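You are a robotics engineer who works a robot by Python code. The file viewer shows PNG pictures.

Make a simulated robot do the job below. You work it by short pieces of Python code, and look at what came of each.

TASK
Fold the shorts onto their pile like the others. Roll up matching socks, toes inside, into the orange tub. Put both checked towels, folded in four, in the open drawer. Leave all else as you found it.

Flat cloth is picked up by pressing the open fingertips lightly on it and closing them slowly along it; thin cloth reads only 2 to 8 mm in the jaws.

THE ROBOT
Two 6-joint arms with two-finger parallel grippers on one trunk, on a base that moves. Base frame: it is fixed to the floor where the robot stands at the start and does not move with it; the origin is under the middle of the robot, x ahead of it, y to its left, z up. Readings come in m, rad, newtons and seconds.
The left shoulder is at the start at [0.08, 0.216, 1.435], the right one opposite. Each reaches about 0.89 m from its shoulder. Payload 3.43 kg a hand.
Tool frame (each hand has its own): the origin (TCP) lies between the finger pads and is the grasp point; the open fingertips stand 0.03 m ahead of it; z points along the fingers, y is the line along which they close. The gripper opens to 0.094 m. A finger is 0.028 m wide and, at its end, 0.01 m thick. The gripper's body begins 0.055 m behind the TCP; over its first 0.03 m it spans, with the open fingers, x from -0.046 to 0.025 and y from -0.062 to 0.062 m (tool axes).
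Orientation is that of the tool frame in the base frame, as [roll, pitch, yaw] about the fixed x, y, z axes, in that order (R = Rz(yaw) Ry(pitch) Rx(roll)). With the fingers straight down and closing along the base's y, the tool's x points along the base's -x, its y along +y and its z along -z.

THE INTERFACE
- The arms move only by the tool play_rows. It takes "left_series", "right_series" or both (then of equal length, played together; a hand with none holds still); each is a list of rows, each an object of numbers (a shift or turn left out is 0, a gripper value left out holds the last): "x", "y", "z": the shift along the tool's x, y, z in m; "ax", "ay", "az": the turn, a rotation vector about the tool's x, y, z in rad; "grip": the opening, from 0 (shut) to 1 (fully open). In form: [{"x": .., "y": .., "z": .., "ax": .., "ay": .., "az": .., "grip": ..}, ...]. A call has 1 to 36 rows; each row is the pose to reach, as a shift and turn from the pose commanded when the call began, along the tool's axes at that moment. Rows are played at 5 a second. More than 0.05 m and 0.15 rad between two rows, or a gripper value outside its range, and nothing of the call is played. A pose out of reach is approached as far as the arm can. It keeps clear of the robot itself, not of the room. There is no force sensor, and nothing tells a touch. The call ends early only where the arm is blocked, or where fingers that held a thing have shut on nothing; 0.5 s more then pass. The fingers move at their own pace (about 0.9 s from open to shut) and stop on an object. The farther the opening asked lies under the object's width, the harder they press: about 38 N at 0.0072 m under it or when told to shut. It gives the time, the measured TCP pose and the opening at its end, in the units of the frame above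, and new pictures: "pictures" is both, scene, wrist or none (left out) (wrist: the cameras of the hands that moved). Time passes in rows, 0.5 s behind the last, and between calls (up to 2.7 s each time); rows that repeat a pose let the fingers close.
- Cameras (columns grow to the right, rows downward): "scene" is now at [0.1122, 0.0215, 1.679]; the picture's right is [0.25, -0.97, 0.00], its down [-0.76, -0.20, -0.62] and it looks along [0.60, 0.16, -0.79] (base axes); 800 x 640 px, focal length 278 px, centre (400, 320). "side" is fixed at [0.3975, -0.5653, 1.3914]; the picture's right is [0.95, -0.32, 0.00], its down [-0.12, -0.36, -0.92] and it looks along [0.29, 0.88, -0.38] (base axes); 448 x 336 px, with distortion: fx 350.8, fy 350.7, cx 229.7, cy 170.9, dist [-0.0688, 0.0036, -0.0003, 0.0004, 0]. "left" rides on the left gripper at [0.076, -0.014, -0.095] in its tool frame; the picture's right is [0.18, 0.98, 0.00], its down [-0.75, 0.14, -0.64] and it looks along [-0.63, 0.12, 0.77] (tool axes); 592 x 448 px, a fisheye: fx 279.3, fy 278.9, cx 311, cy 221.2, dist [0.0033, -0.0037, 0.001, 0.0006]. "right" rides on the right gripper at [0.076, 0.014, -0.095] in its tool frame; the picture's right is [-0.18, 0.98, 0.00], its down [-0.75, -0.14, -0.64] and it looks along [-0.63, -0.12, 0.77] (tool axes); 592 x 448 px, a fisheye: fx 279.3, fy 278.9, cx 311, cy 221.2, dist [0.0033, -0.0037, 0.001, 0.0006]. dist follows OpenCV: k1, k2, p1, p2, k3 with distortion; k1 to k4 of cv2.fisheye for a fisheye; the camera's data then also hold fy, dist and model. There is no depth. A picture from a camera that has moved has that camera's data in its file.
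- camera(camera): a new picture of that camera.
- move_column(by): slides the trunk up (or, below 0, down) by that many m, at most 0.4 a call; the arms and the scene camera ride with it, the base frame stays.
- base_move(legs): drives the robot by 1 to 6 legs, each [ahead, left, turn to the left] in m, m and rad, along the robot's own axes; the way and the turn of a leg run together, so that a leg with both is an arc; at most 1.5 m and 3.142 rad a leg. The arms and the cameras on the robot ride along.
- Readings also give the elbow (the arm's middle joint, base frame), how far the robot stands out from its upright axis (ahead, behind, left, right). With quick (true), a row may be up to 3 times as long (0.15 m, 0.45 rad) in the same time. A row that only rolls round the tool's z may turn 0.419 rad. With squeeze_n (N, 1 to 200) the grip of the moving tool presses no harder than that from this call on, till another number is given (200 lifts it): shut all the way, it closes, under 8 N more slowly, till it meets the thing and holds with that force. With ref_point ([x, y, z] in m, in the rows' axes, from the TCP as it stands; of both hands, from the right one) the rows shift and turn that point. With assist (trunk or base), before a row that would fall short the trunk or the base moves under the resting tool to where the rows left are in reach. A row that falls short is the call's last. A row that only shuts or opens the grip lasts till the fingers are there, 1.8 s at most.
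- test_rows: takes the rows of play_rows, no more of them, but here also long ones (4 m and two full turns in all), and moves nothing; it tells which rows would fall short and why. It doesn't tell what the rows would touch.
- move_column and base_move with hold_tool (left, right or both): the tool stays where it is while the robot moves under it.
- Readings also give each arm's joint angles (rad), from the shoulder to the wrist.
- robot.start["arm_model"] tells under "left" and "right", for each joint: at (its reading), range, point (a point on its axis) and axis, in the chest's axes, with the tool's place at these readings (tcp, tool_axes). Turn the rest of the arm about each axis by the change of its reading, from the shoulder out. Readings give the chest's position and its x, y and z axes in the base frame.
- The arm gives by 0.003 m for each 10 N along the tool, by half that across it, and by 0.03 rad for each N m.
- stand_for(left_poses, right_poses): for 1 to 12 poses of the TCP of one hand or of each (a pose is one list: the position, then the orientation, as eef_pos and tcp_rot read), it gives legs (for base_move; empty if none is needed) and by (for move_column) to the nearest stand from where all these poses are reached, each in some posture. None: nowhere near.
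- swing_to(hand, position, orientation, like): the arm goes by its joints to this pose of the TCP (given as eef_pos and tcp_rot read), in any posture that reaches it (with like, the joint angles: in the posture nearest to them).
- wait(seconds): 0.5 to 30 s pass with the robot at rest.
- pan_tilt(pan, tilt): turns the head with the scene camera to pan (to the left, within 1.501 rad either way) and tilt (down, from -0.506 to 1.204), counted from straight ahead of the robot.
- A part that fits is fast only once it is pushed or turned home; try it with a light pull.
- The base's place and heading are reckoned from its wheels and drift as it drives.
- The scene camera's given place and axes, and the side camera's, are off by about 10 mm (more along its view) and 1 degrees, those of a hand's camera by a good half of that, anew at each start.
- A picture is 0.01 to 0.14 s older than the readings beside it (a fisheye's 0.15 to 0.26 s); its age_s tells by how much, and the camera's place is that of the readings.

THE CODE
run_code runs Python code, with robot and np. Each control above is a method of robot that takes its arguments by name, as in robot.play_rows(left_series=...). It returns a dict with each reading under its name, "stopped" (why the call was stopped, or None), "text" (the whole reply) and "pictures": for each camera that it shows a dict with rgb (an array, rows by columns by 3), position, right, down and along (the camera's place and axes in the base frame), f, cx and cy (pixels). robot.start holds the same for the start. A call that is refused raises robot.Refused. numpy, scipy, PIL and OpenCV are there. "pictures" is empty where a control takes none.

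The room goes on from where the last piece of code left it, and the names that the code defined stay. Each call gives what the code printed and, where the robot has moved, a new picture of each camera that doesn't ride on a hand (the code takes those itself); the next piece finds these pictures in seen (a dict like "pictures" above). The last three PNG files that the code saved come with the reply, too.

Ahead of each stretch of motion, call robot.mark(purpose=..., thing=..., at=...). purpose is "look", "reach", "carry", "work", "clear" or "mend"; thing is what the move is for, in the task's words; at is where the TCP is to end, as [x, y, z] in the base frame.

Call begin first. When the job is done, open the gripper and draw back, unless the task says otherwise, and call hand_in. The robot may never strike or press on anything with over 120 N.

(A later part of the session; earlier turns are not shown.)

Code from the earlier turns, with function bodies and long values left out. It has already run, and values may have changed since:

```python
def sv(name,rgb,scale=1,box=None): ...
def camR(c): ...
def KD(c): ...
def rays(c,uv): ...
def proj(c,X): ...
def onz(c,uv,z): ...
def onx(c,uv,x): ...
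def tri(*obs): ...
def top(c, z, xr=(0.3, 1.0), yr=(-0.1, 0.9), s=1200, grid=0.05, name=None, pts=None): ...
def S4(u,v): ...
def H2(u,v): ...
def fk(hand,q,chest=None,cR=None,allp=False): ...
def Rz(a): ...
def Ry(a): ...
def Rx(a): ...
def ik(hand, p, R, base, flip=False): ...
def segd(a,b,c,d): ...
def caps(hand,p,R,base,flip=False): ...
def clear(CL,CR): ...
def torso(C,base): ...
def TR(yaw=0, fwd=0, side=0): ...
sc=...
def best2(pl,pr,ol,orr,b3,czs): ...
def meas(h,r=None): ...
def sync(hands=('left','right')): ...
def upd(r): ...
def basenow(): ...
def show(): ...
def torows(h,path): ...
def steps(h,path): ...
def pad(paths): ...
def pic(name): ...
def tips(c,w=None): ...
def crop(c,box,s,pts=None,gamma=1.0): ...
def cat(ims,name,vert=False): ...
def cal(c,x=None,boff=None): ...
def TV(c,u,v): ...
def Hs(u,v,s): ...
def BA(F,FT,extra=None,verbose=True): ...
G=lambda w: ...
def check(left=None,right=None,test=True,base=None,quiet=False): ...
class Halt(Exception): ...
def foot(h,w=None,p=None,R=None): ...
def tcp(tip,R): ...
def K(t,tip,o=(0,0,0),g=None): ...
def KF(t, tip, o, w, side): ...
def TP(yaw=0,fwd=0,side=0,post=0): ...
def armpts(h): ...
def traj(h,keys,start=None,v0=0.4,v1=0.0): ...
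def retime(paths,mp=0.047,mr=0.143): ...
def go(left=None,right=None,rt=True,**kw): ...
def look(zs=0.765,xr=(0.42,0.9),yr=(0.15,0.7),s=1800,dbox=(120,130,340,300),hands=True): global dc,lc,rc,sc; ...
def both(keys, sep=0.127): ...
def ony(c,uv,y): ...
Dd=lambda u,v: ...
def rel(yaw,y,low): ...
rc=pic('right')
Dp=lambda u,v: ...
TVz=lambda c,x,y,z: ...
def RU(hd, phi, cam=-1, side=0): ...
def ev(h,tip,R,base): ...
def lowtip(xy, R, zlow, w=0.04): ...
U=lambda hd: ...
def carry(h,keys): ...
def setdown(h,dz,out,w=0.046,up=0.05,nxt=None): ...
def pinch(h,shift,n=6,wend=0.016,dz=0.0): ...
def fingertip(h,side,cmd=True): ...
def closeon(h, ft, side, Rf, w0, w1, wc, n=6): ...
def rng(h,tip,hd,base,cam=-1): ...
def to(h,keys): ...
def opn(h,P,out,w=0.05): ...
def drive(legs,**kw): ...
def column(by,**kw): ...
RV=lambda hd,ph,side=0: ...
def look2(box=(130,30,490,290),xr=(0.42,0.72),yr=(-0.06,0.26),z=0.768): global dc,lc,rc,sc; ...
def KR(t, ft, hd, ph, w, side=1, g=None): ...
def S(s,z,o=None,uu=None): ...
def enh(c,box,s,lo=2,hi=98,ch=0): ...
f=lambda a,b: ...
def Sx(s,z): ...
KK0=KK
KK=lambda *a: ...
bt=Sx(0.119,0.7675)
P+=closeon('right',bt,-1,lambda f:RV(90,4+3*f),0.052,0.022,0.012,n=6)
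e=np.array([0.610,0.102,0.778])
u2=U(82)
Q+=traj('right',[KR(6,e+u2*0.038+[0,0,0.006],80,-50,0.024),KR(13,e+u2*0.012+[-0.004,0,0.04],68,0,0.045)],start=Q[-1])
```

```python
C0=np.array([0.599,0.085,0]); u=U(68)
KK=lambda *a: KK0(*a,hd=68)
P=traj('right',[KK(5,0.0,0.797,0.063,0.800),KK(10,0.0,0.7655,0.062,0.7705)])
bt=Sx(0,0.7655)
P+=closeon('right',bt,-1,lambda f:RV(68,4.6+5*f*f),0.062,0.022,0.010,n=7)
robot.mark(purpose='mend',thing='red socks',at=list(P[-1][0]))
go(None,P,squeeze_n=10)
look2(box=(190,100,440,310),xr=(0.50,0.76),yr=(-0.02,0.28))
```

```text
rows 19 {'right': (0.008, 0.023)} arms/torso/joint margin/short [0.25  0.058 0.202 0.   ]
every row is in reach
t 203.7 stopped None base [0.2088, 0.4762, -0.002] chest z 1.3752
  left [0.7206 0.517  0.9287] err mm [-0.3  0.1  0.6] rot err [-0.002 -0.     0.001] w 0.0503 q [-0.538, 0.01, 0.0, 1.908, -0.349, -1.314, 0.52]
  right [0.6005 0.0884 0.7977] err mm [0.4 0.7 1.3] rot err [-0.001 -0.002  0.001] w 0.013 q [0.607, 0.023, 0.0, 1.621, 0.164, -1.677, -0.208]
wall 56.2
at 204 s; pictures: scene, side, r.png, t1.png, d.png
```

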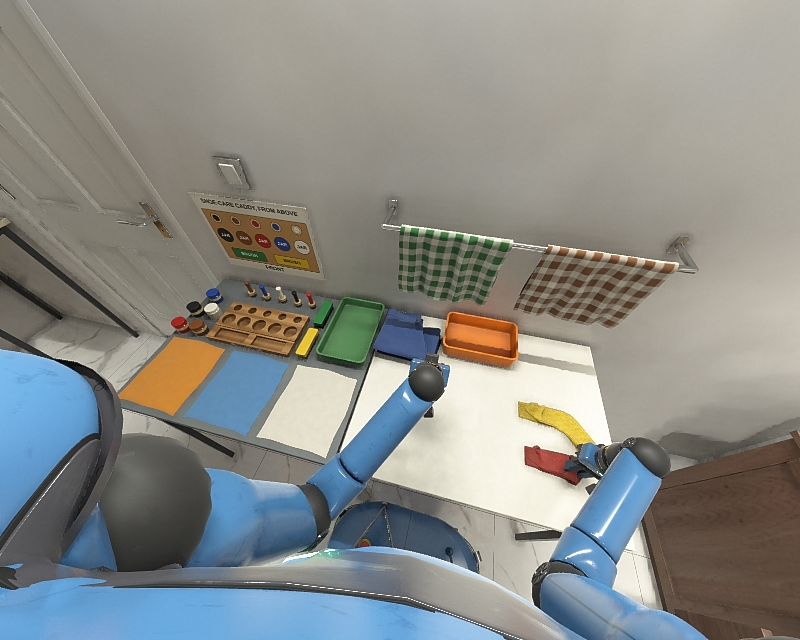

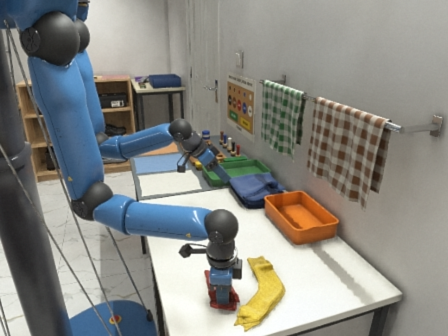

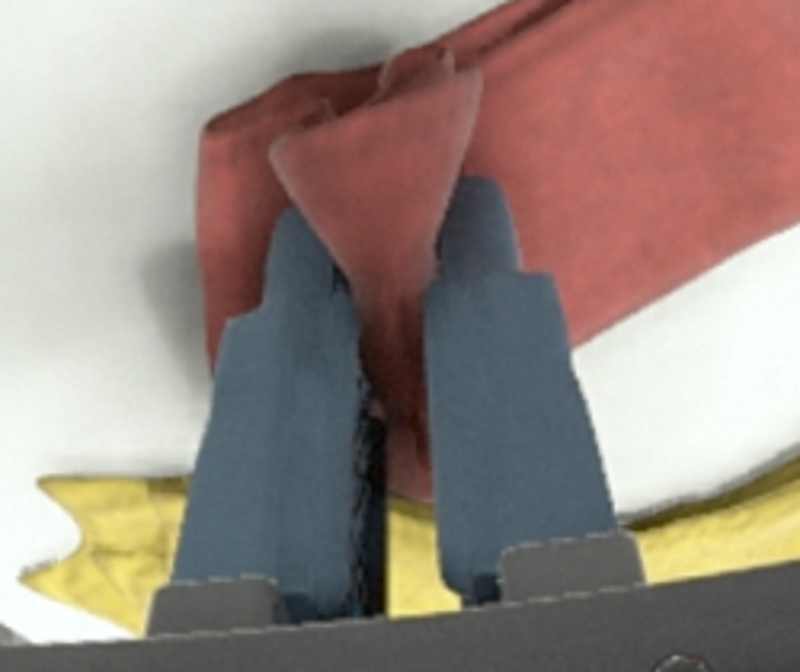

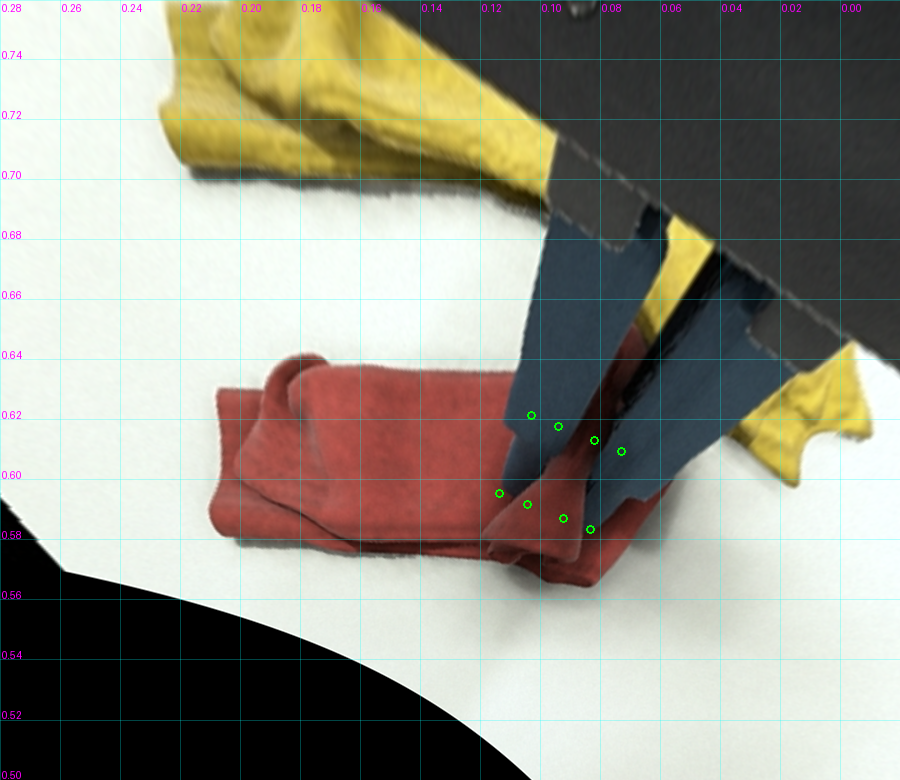

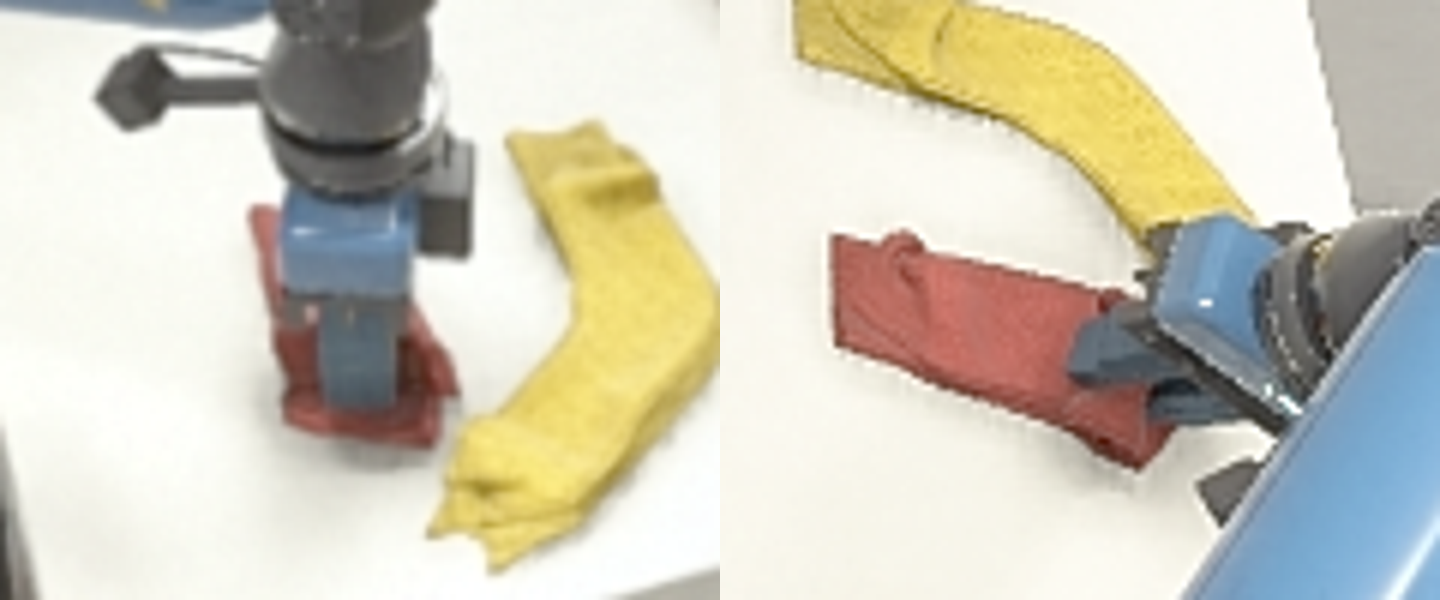

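```python
e=np.array([0.562,0.060,0.775])
Q=traj('right',[KR(3,(0.600,0.094,0.784),67,-5,0.013,g=0),KR(8,(0.582,0.079,0.788),65,-32,0.013,g=0),KR(13,e,64,-55,0.013,g=0)])
robot.mark(purpose='work',thing='red socks',at=list(Q[-1][0]))
go(None,Q)
look2(box=(150,60,450,300),xr=(0.46,0.72),yr=(-0.04,0.26))
top(cal(sc),0.768,(0.46,0.72),(-0.04,0.26),s=3000,name='t1.png',grid=0.02,pts=foot('right'));
```

```text
rows 13 {'right': (0.0079, 0.106)} arms/torso/joint margin/short [0.163 0.05  0.27  0.   ]
every row is in reach
t 206.8 stopped None base [0.2088, 0.4762, -0.002] chest z 1.3752
  left [0.7208 0.5168 0.9286] err mm [-0.1 -0.1  0.5] rot err [0.    0.    0.002] w 0.0503 q [-0.538, 0.01, 0.0, 1.908, -0.349, -1.314, 0.52]
  right [0.5717 0.0791 0.7981] err mm [0.6 0.4 0.6] rot err [-0.001 -0.003  0.005] w 0.0118 q [0.096, 0.047, 0.0, 1.325, -0.894, -1.735, 0.375]
wall 44.1
at 207 s; pictures: scene, side, r.png, d.png, t1.png
```

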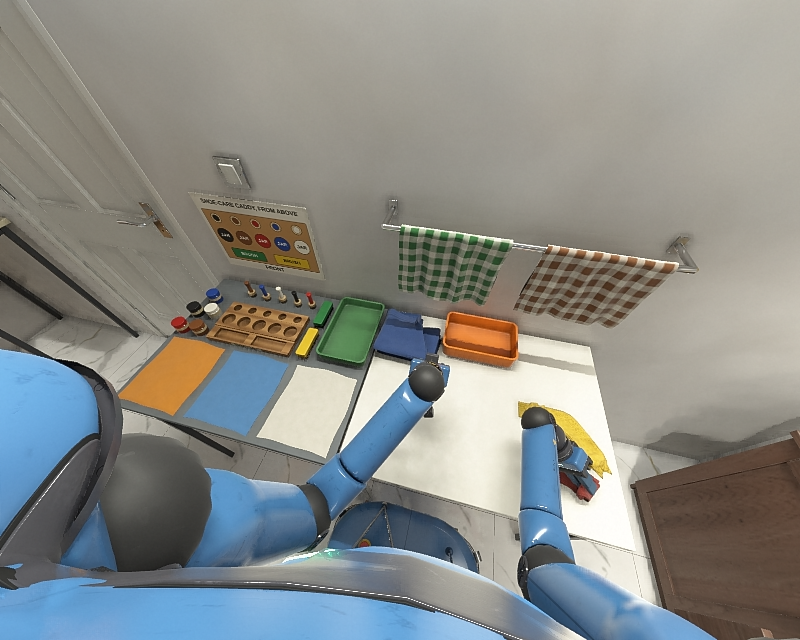

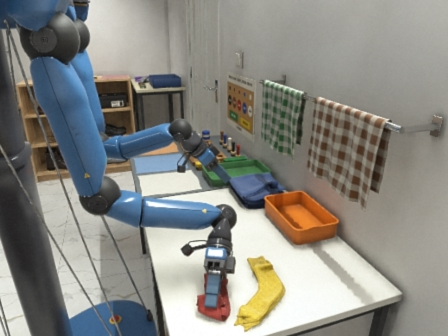

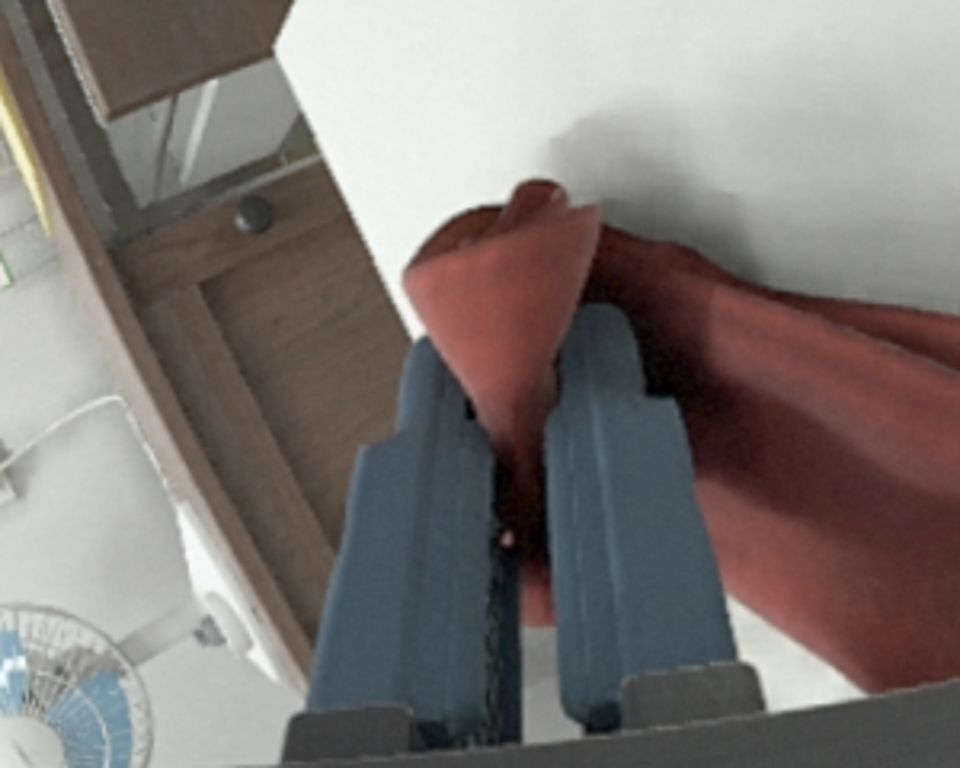

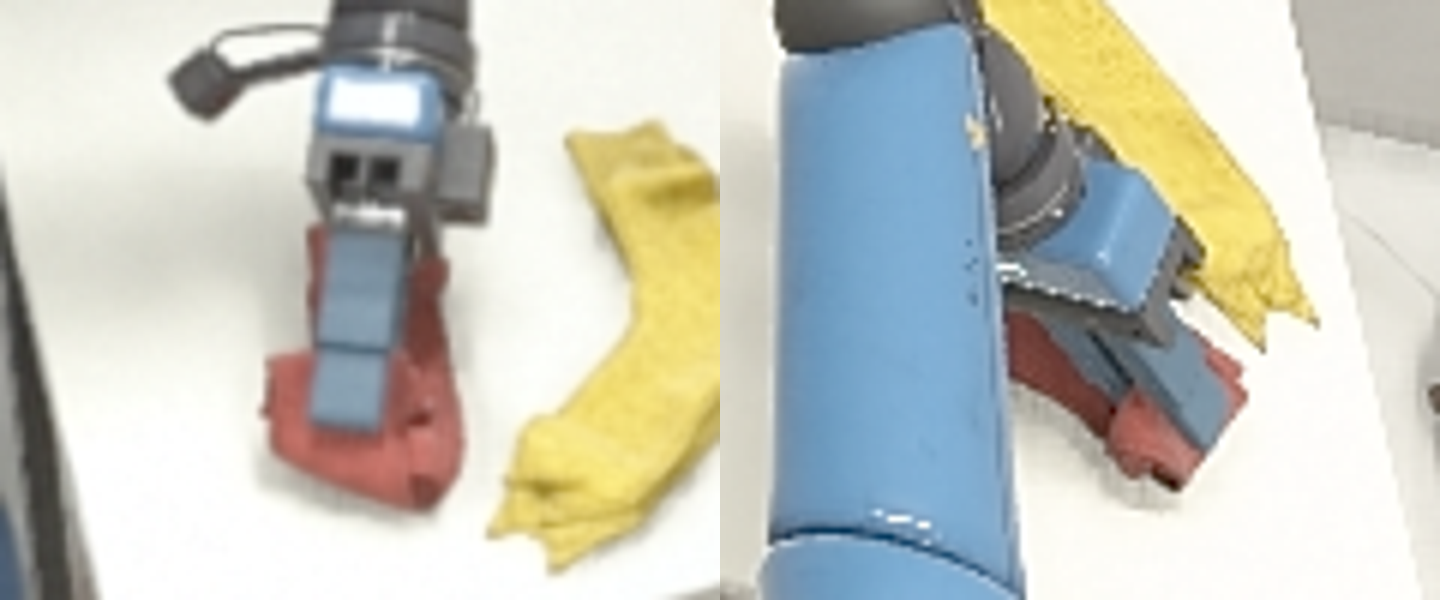

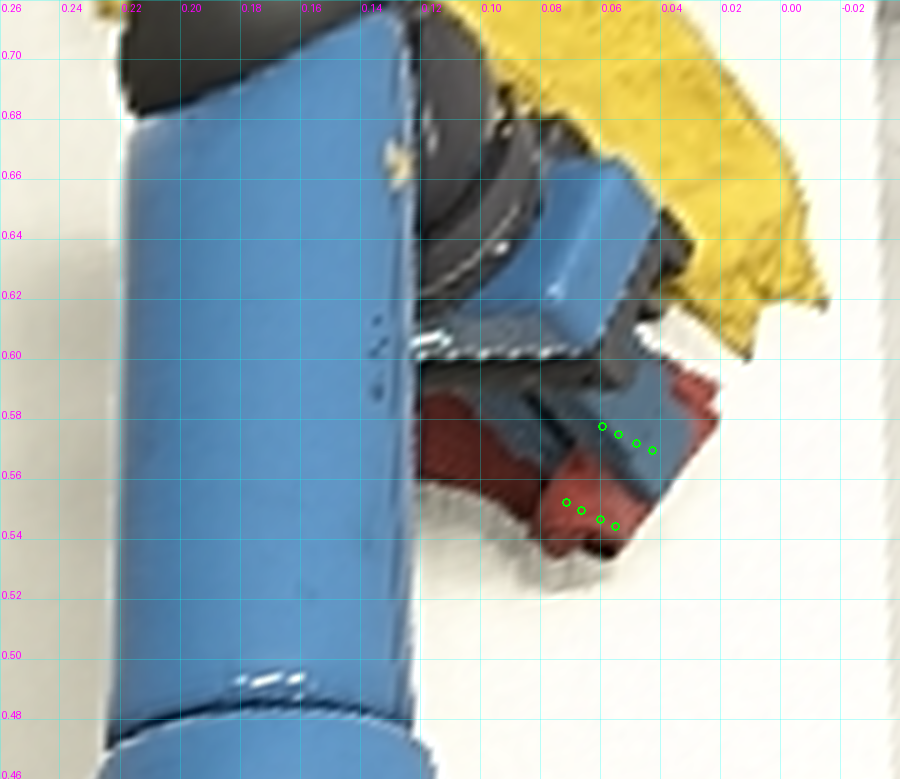

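```python
u2=U(66)
Q=[KR(0,e+u2*0.0003,64,-55,0.012,g=G(0.024))[1:],KR(0,e+u2*0.001+[0,0,0.001],64,-55,0.021,g=G(0.024))[1:]]
Q+=traj('right',[KR(5,e+u2*0.030+[0,0,0.004],64,-48,0.025),KR(10,e+u2*0.058+[0,0,0.010],66,-14,0.034),KR(13,e+u2*0.070+[0,0,0.018],68,-2,0.036),KR(18,e+u2*0.04+[0,0,0.046],68,2,0.04)],start=Q[-1])
robot.mark(purpose='work',thing='red socks',at=list(Q[-1][0]))
go(None,Q)
look2(xr=(0.46,0.72),yr=(-0.04,0.26))
```

```text
rows 20 {'right': (0.0124, 0.146)} arms/torso/joint margin/short [0.149 0.038 0.178 0.   ]
every row is in reach
t 212.1 stopped None base [0.2088, 0.4762, -0.002] chest z 1.3752
  left [0.7208 0.5168 0.9286] err mm [-0.1 -0.1  0.5] rot err [0.    0.    0.002] w 0.0503 q [-0.538, 0.01, 0.0, 1.908, -0.349, -1.314, 0.52]
  right [0.5711 0.0771 0.8507] err mm [0.7 0.1 0.4] rot err [ 0.005  0.001 -0.002] w 0.0387 q [0.607, -0.033, 0.0, 1.859, 0.038, -1.836, -0.209]
wall 50.0
at 212 s; pictures: scene, side, r.png, t1.png, d.png
```

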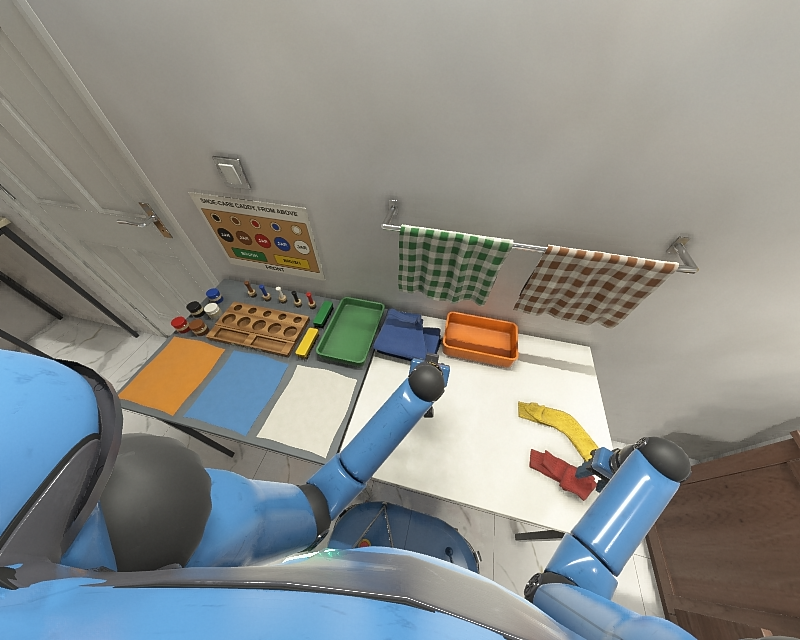

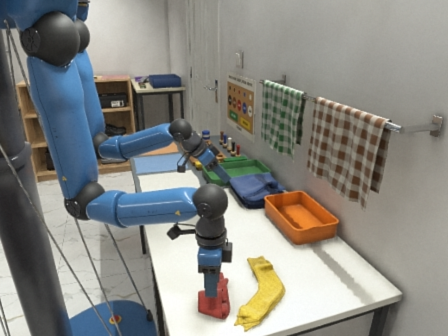

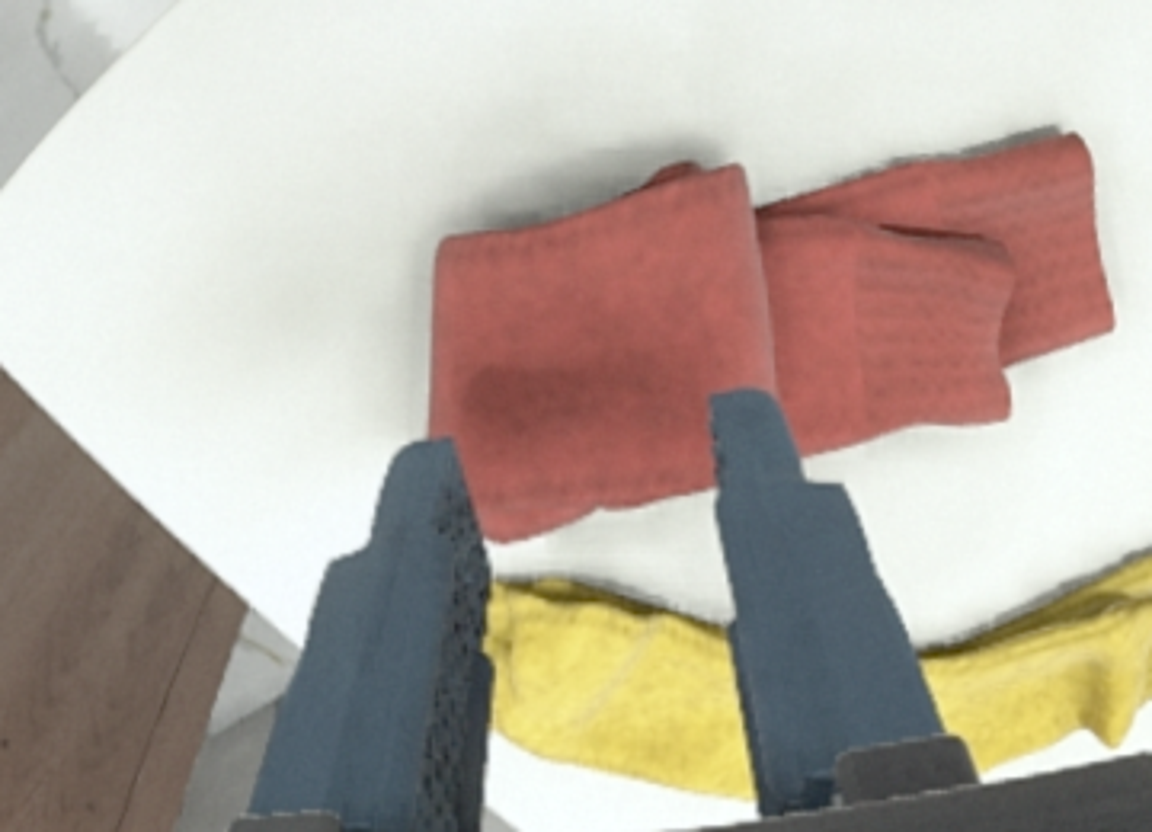

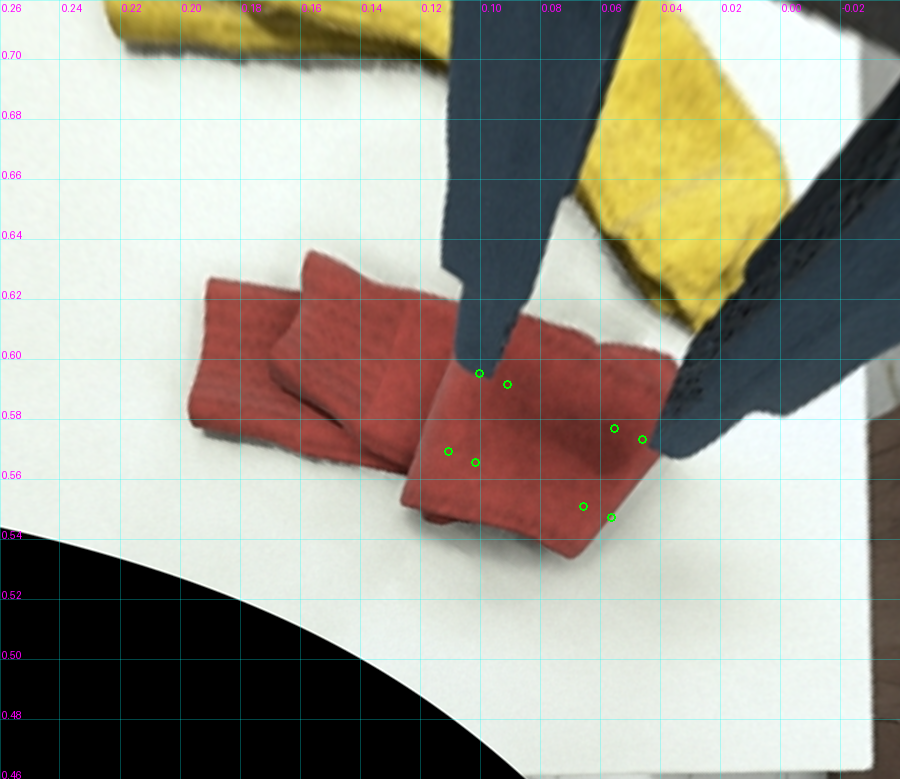

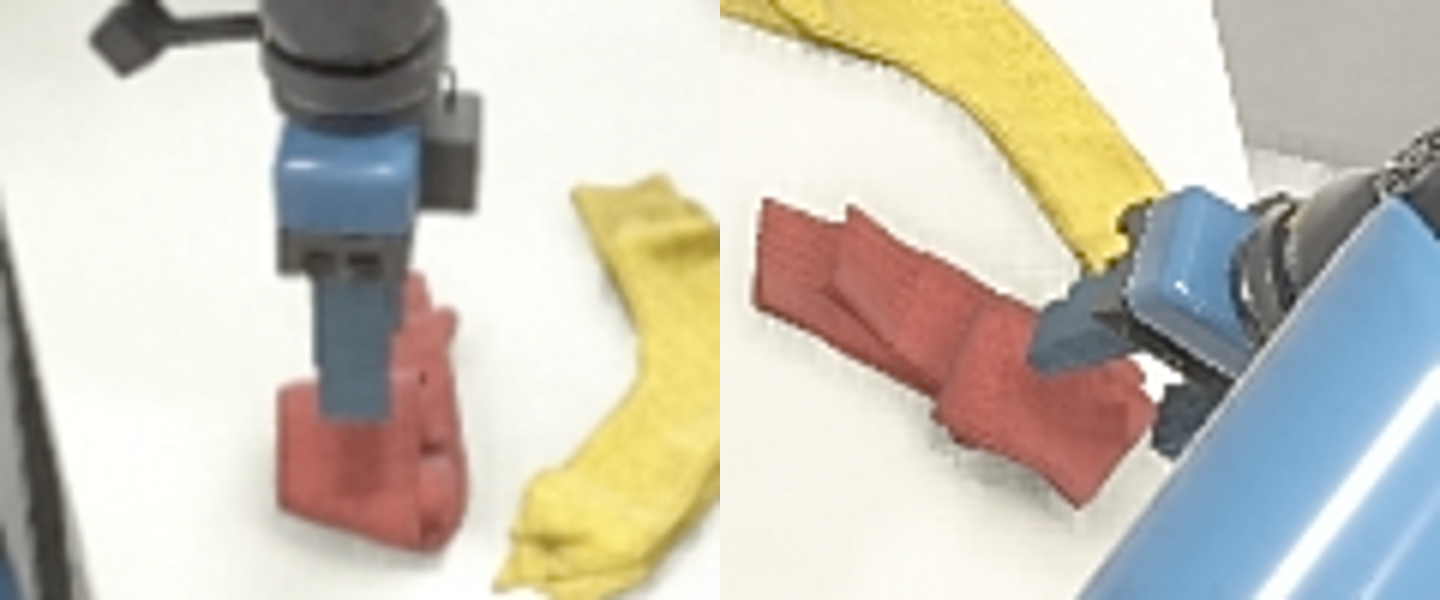

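```python
ft=np.array([0.578,0.071,0.7645])
P=traj('right',[KR(4,ft+[0.002,0.003,0.028],59,4,0.038),KR(8,ft,58,6,0.036)])
P+=closeon('right',ft,1,lambda f:RV(58,6+7*f*f),0.036,0.017,0.008,n=4)
robot.mark(purpose='work',thing='red socks',at=list(P[-1][0]))
go(None,P,squeeze_n=12)
look2(box=(170,60,470,310),xr=(0.46,0.72),yr=(-0.04,0.26))
```

```text
rows 14 {'right': (0.0107, 0.053)} arms/torso/joint margin/short [0.254 0.049 0.194 0.   ]
every row is in reach
t 216.3 stopped None base [0.2088, 0.4762, -0.002] chest z 1.3752
  left [0.7202 0.5172 0.9289] err mm [-0.7  0.3  0.8] rot err [-0.002 -0.002  0.001] w 0.0503 q [-0.538, 0.01, 0.0, 1.908, -0.349, -1.314, 0.52]
  right [0.5726 0.0595 0.797 ] err mm [ 1.4 -0.6  4.7] rot err [ 0.001 -0.001 -0.002] w 0.0077 q [0.756, 0.002, 0.0, 1.632, 0.225, -1.677, -0.175]
wall 47.7
at 216 s; pictures: scene, side, r.png, t1.png, d.png
```

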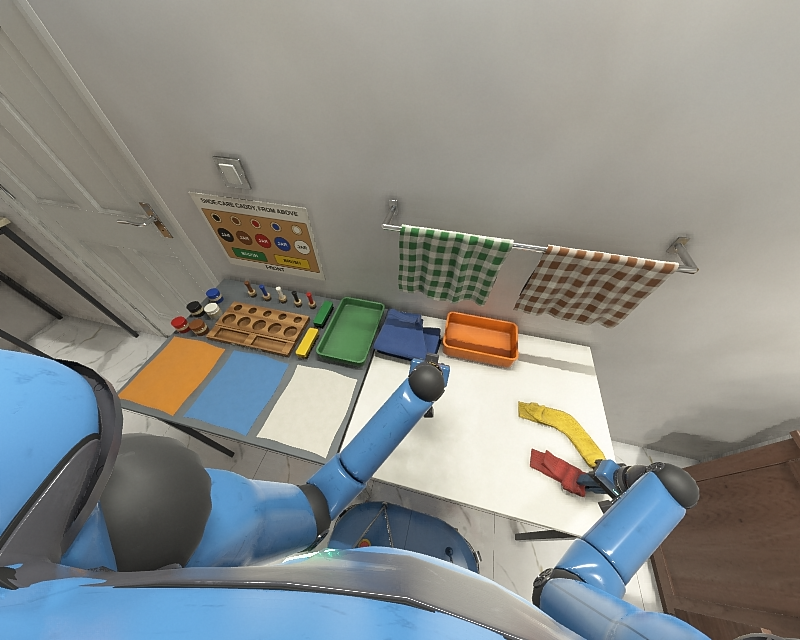

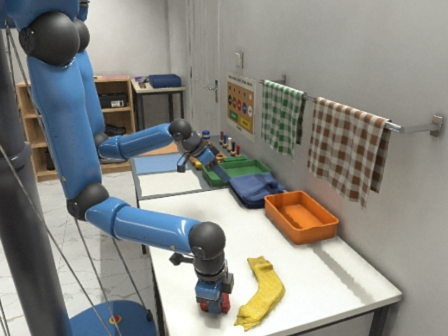

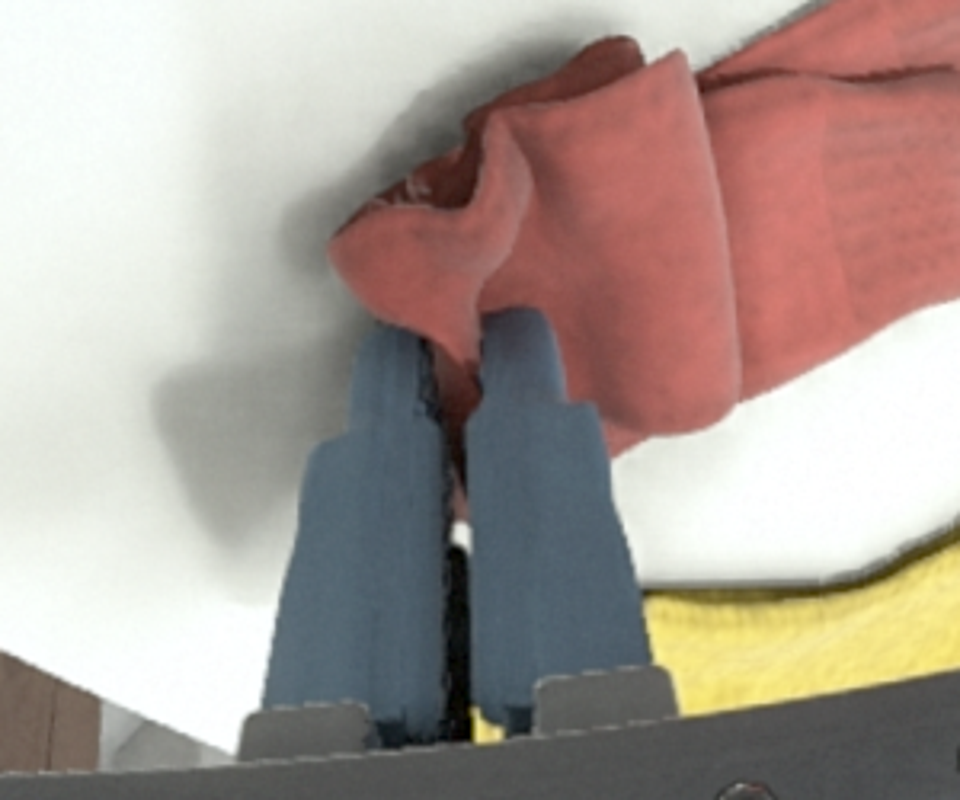

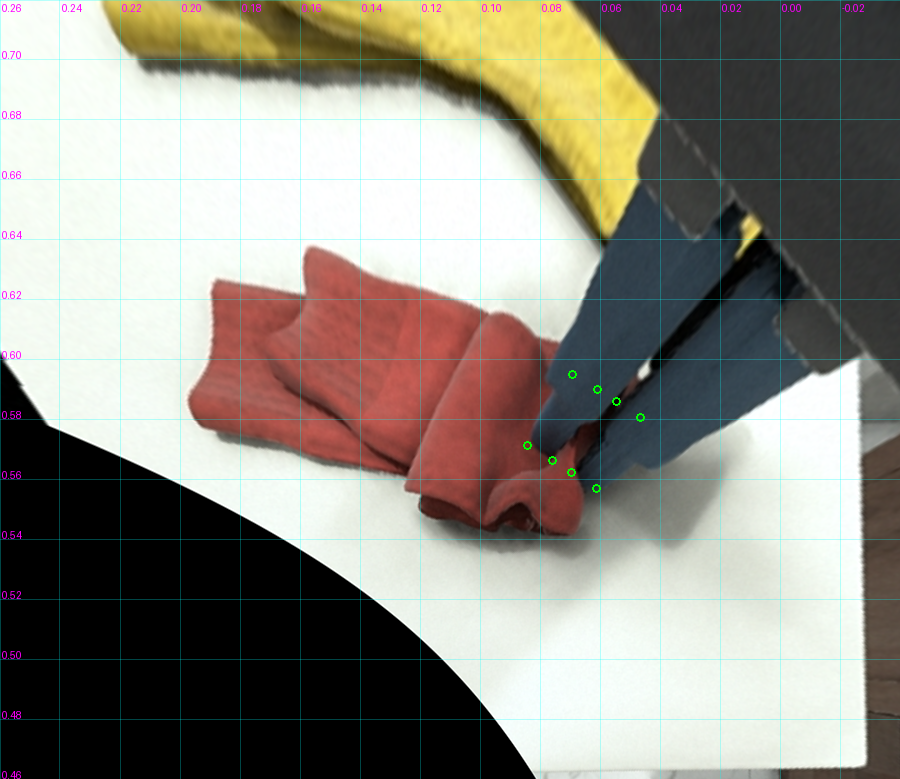

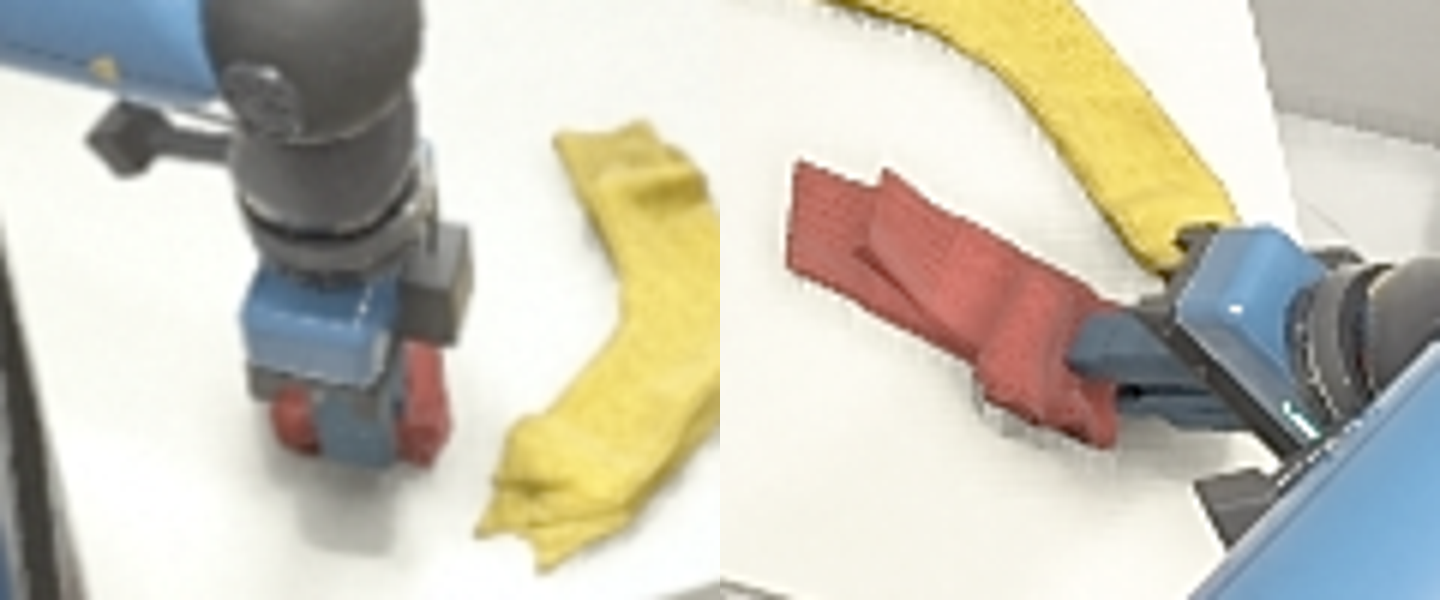

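```python
e=np.array([0.603,0.160,0.786])
Q=traj('right',[KR(4,(0.582,0.084,0.795),61,-2,0.008,g=0),KR(8,(0.590,0.114,0.806),68,-22,0.008,g=0),KR(12,(0.599,0.144,0.801),76,-42,0.008,g=0),KR(16,e,80,-55,0.008,g=0)])
robot.mark(purpose='work',thing='red socks',at=list(Q[-1][0]))
go(None,Q)
look2(box=(130,30,470,310),xr=(0.50,0.76),yr=(-0.02,0.28))
```

```text
rows 16 {'right': (0.012, 0.101)} arms/torso/joint margin/short [0.053 0.04  0.212 0.   ]
every row is in reach
t 219.7 stopped None base [0.2088, 0.4762, -0.002] chest z 1.3752
  left [0.7208 0.5169 0.9286] err mm [-0.1  0.   0.5] rot err [0.    0.    0.002] w 0.0503 q [-0.538, 0.01, 0.0, 1.908, -0.349, -1.314, 0.52]
  right [0.6076 0.1824 0.8069] err mm [0.7 0.5 0.4] rot err [ 0.    -0.    -0.002] w 0.007 q [-0.234, 0.042, 0.0, 1.36, -0.88, -1.798, 0.384]
wall 43.7
at 220 s; pictures: scene, side, r.png, t1.png, d.png
```

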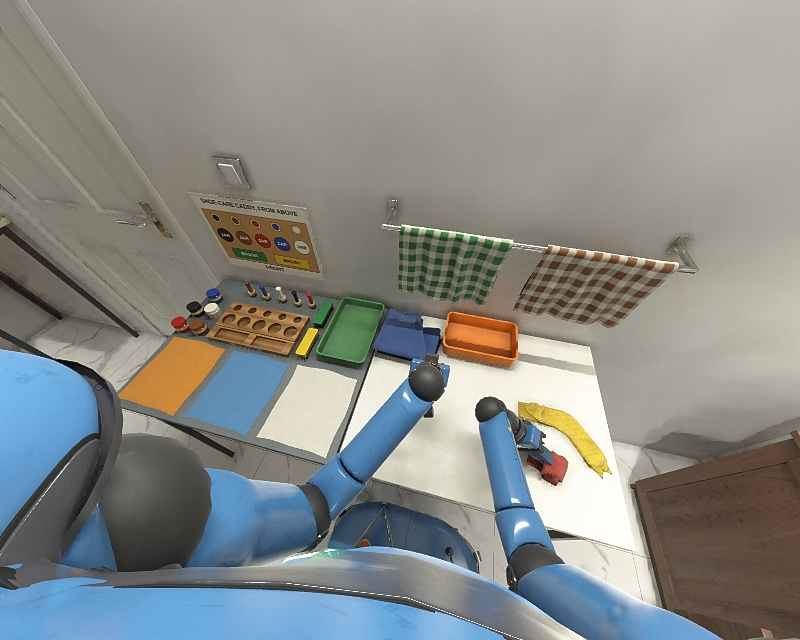

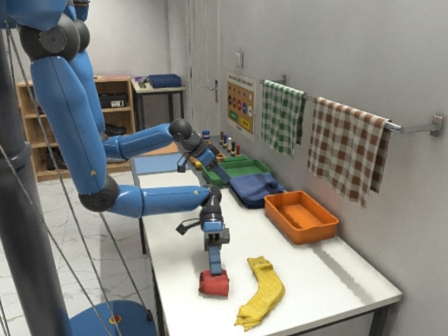

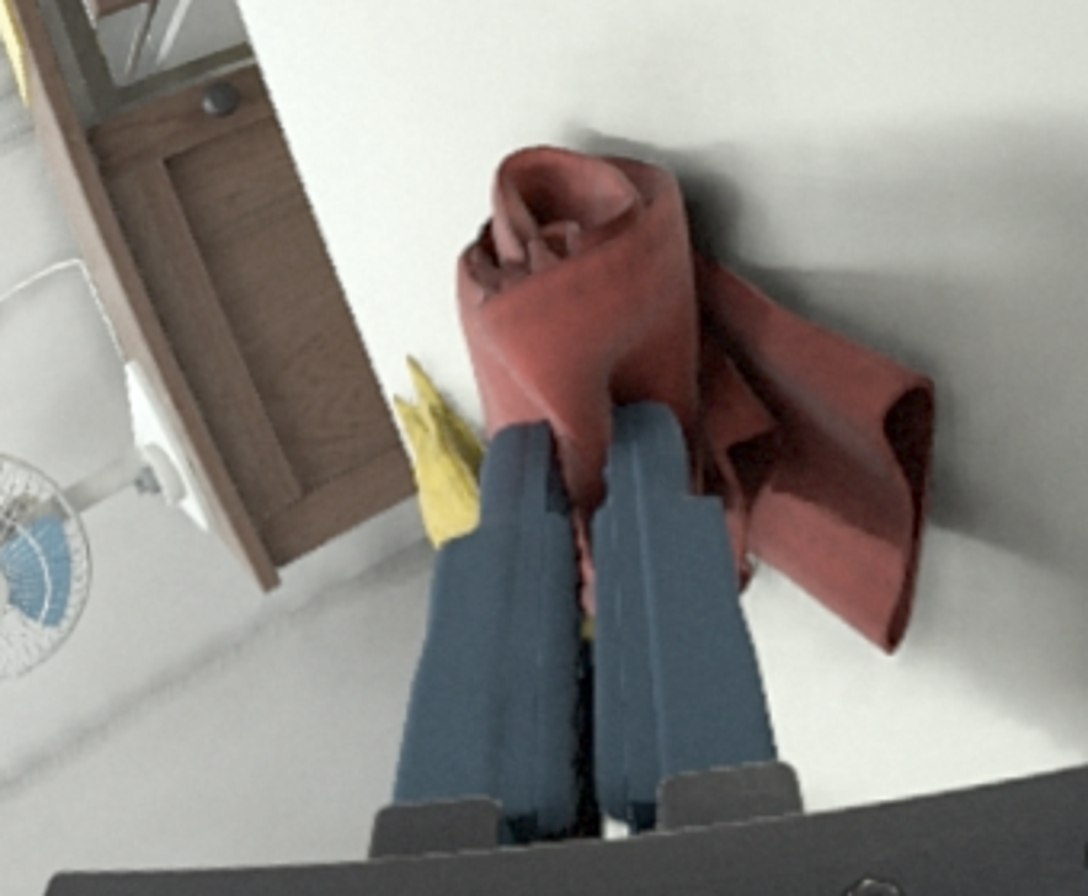

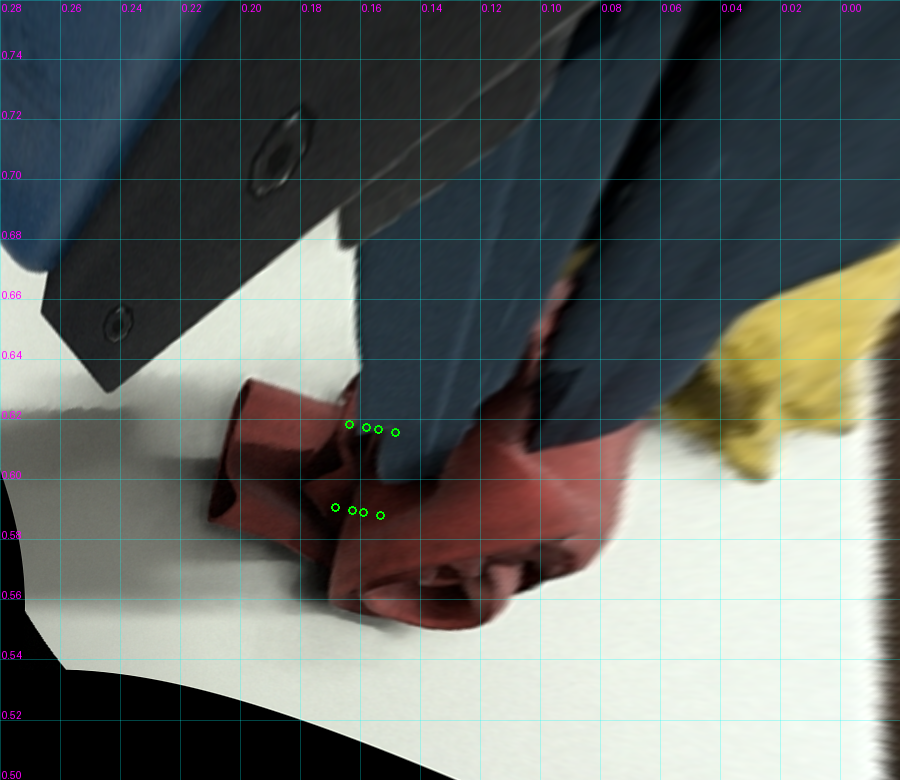

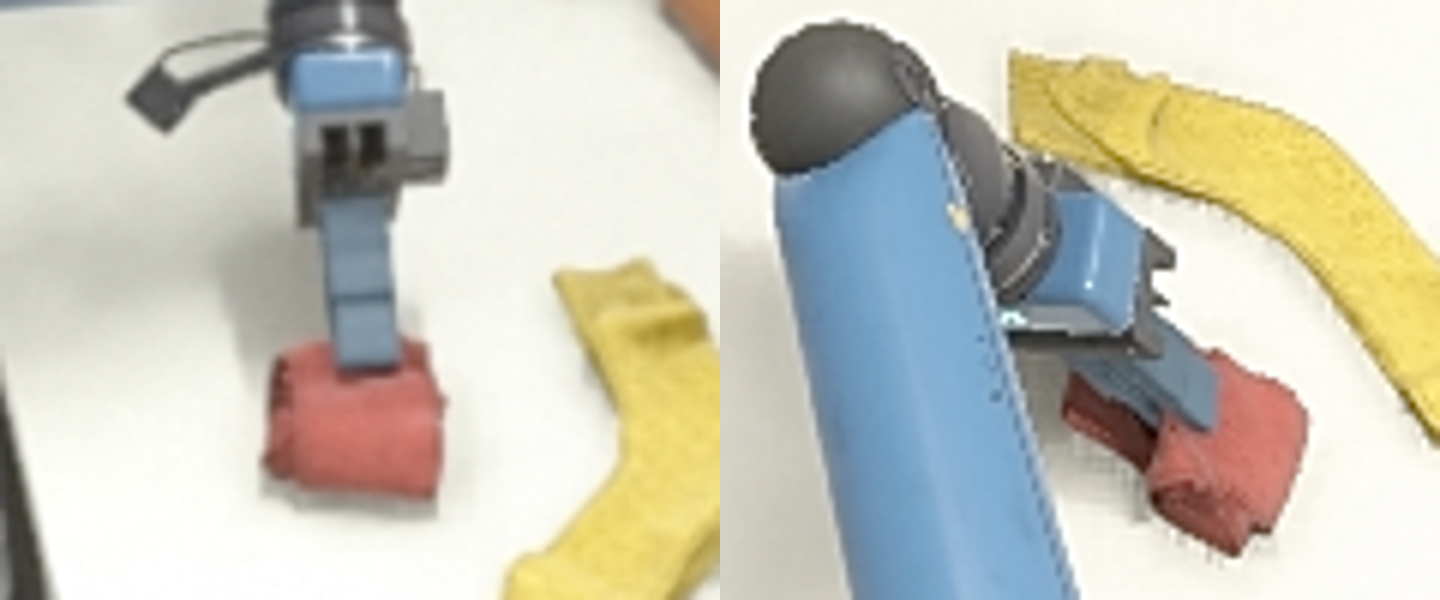

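```python
enh(rc,(260,65,380,200),8).save('r.png')
a,b=proj(cal(sc),[[0.59,0.14,0.78]])[0].astype(int)
enh(sc,(a-28,b-26,a+24,b+22),18).save('t1.png')
u0,v0=proj(cal(dc),[[0.59,0.14,0.78]])[0].astype(int)
enh(dc,(u0-25,v0-22,u0+25,v0+20),18).save('d.png')
```

```text
at 220 s; pictures: r.png, t1.png, d.png
```

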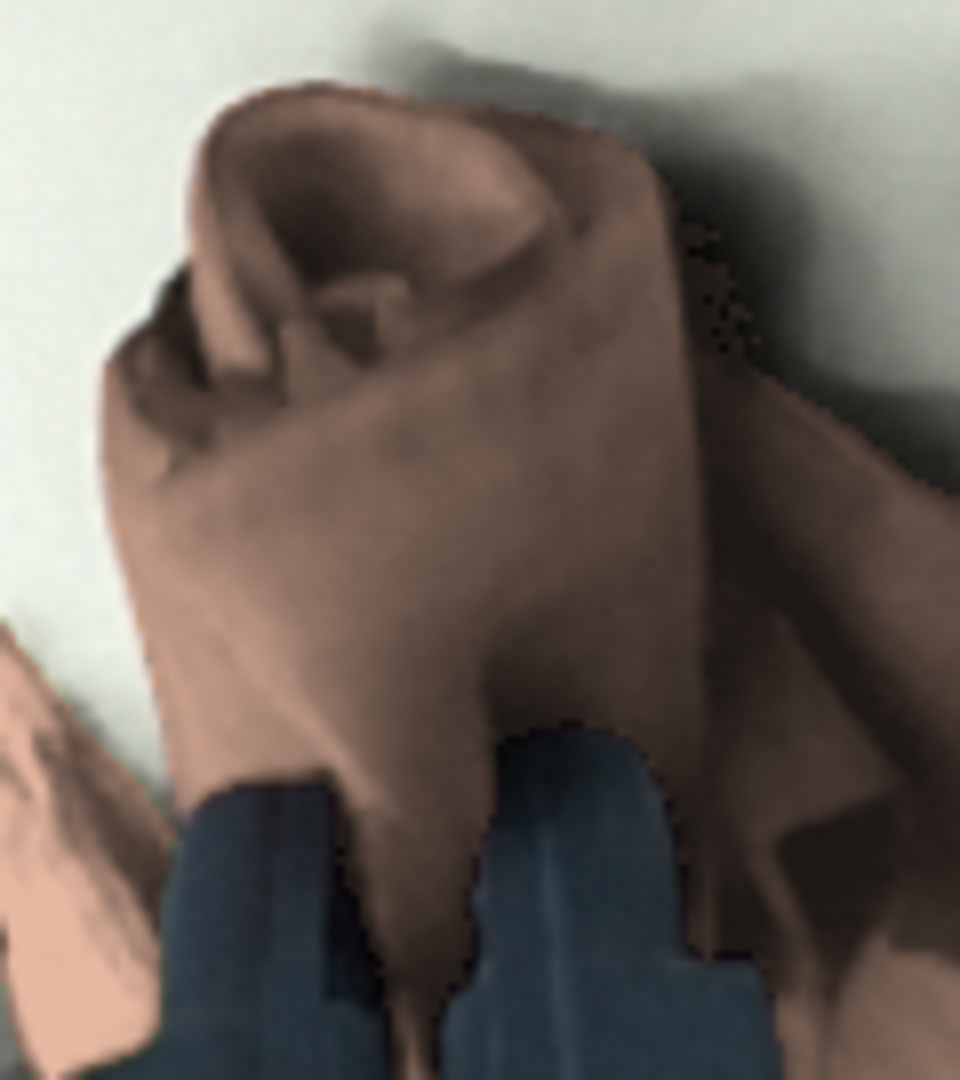

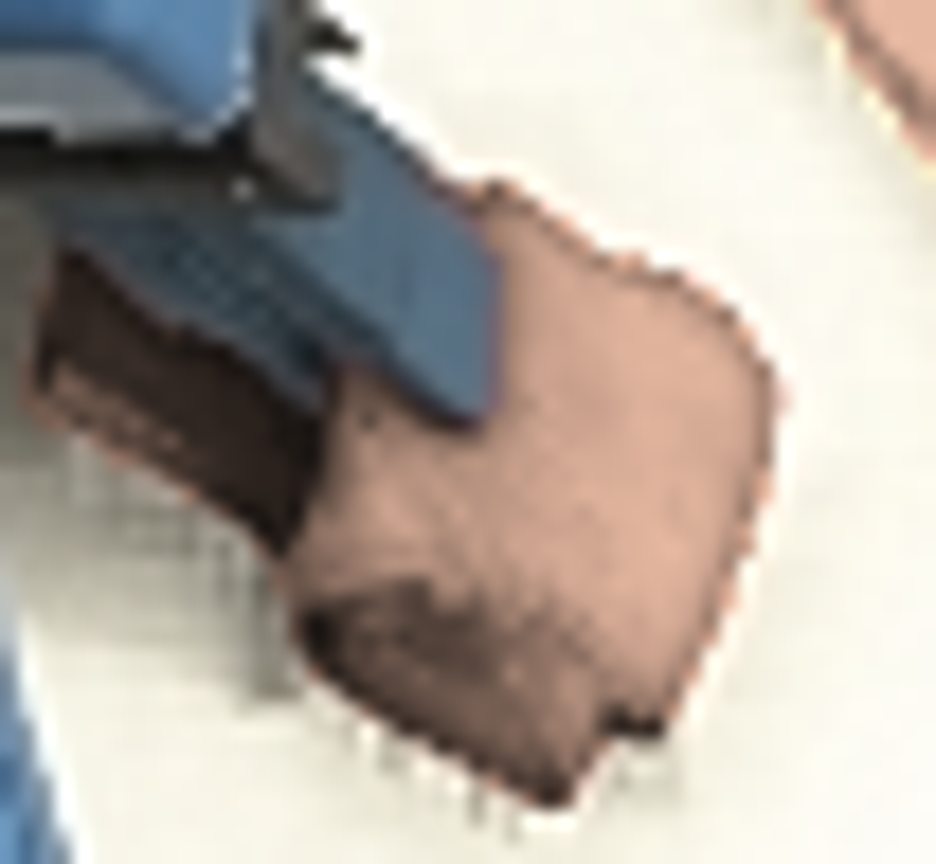

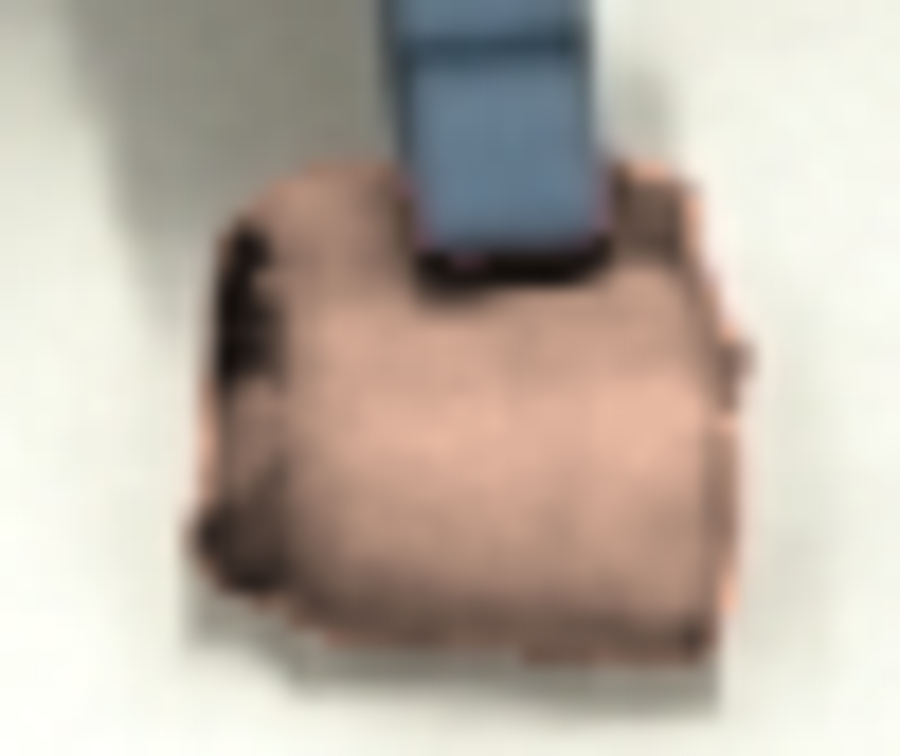

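```python
u2=U(80)
Q=[KR(0,e+u2*0.0003,80,-55,0.008,g=G(0.022))[1:],KR(0,e+u2*0.002+[0,0,0.001],80,-54,0.019,g=G(0.022))[1:]]
Q+=traj('right',[KR(4,e+u2*0.022+[0,0,0.006],80,-48,0.022),KR(8,e+u2*0.016+[0,0,0.03],80,-20,0.022),KR(12,e-u2*0.022+[0,0,0.036],79,2,0.022)],start=Q[-1])
robot.mark(purpose='work',thing='red socks',at=list(Q[-1][0]))
go(None,Q)
look2(box=(170,30,500,290),xr=(0.50,0.76),yr=(-0.02,0.28))
```

```text
rows 15 {'right': (0.0154, 0.129)} arms/torso/joint margin/short [0.043 0.033 0.173 0.   ]
every row is in reach
t 223.9 stopped None base [0.2088, 0.4762, -0.002] chest z 1.3752
  left [0.7207 0.5168 0.9286] err mm [-0.2 -0.1  0.5] rot err [0.    0.    0.002] w 0.0503 q [-0.538, 0.01, 0.0, 1.908, -0.349, -1.314, 0.52]
  right [0.5973 0.127  0.8525] err mm [0.4 0.5 0.9] rot err [ 0.005 -0.003  0.003] w 0.021 q [0.443, -0.037, 0.0, 1.868, 0.042, -1.838, -0.241]
wall 20.2
at 224 s; pictures: scene, side, r.png, t1.png, d.png
```

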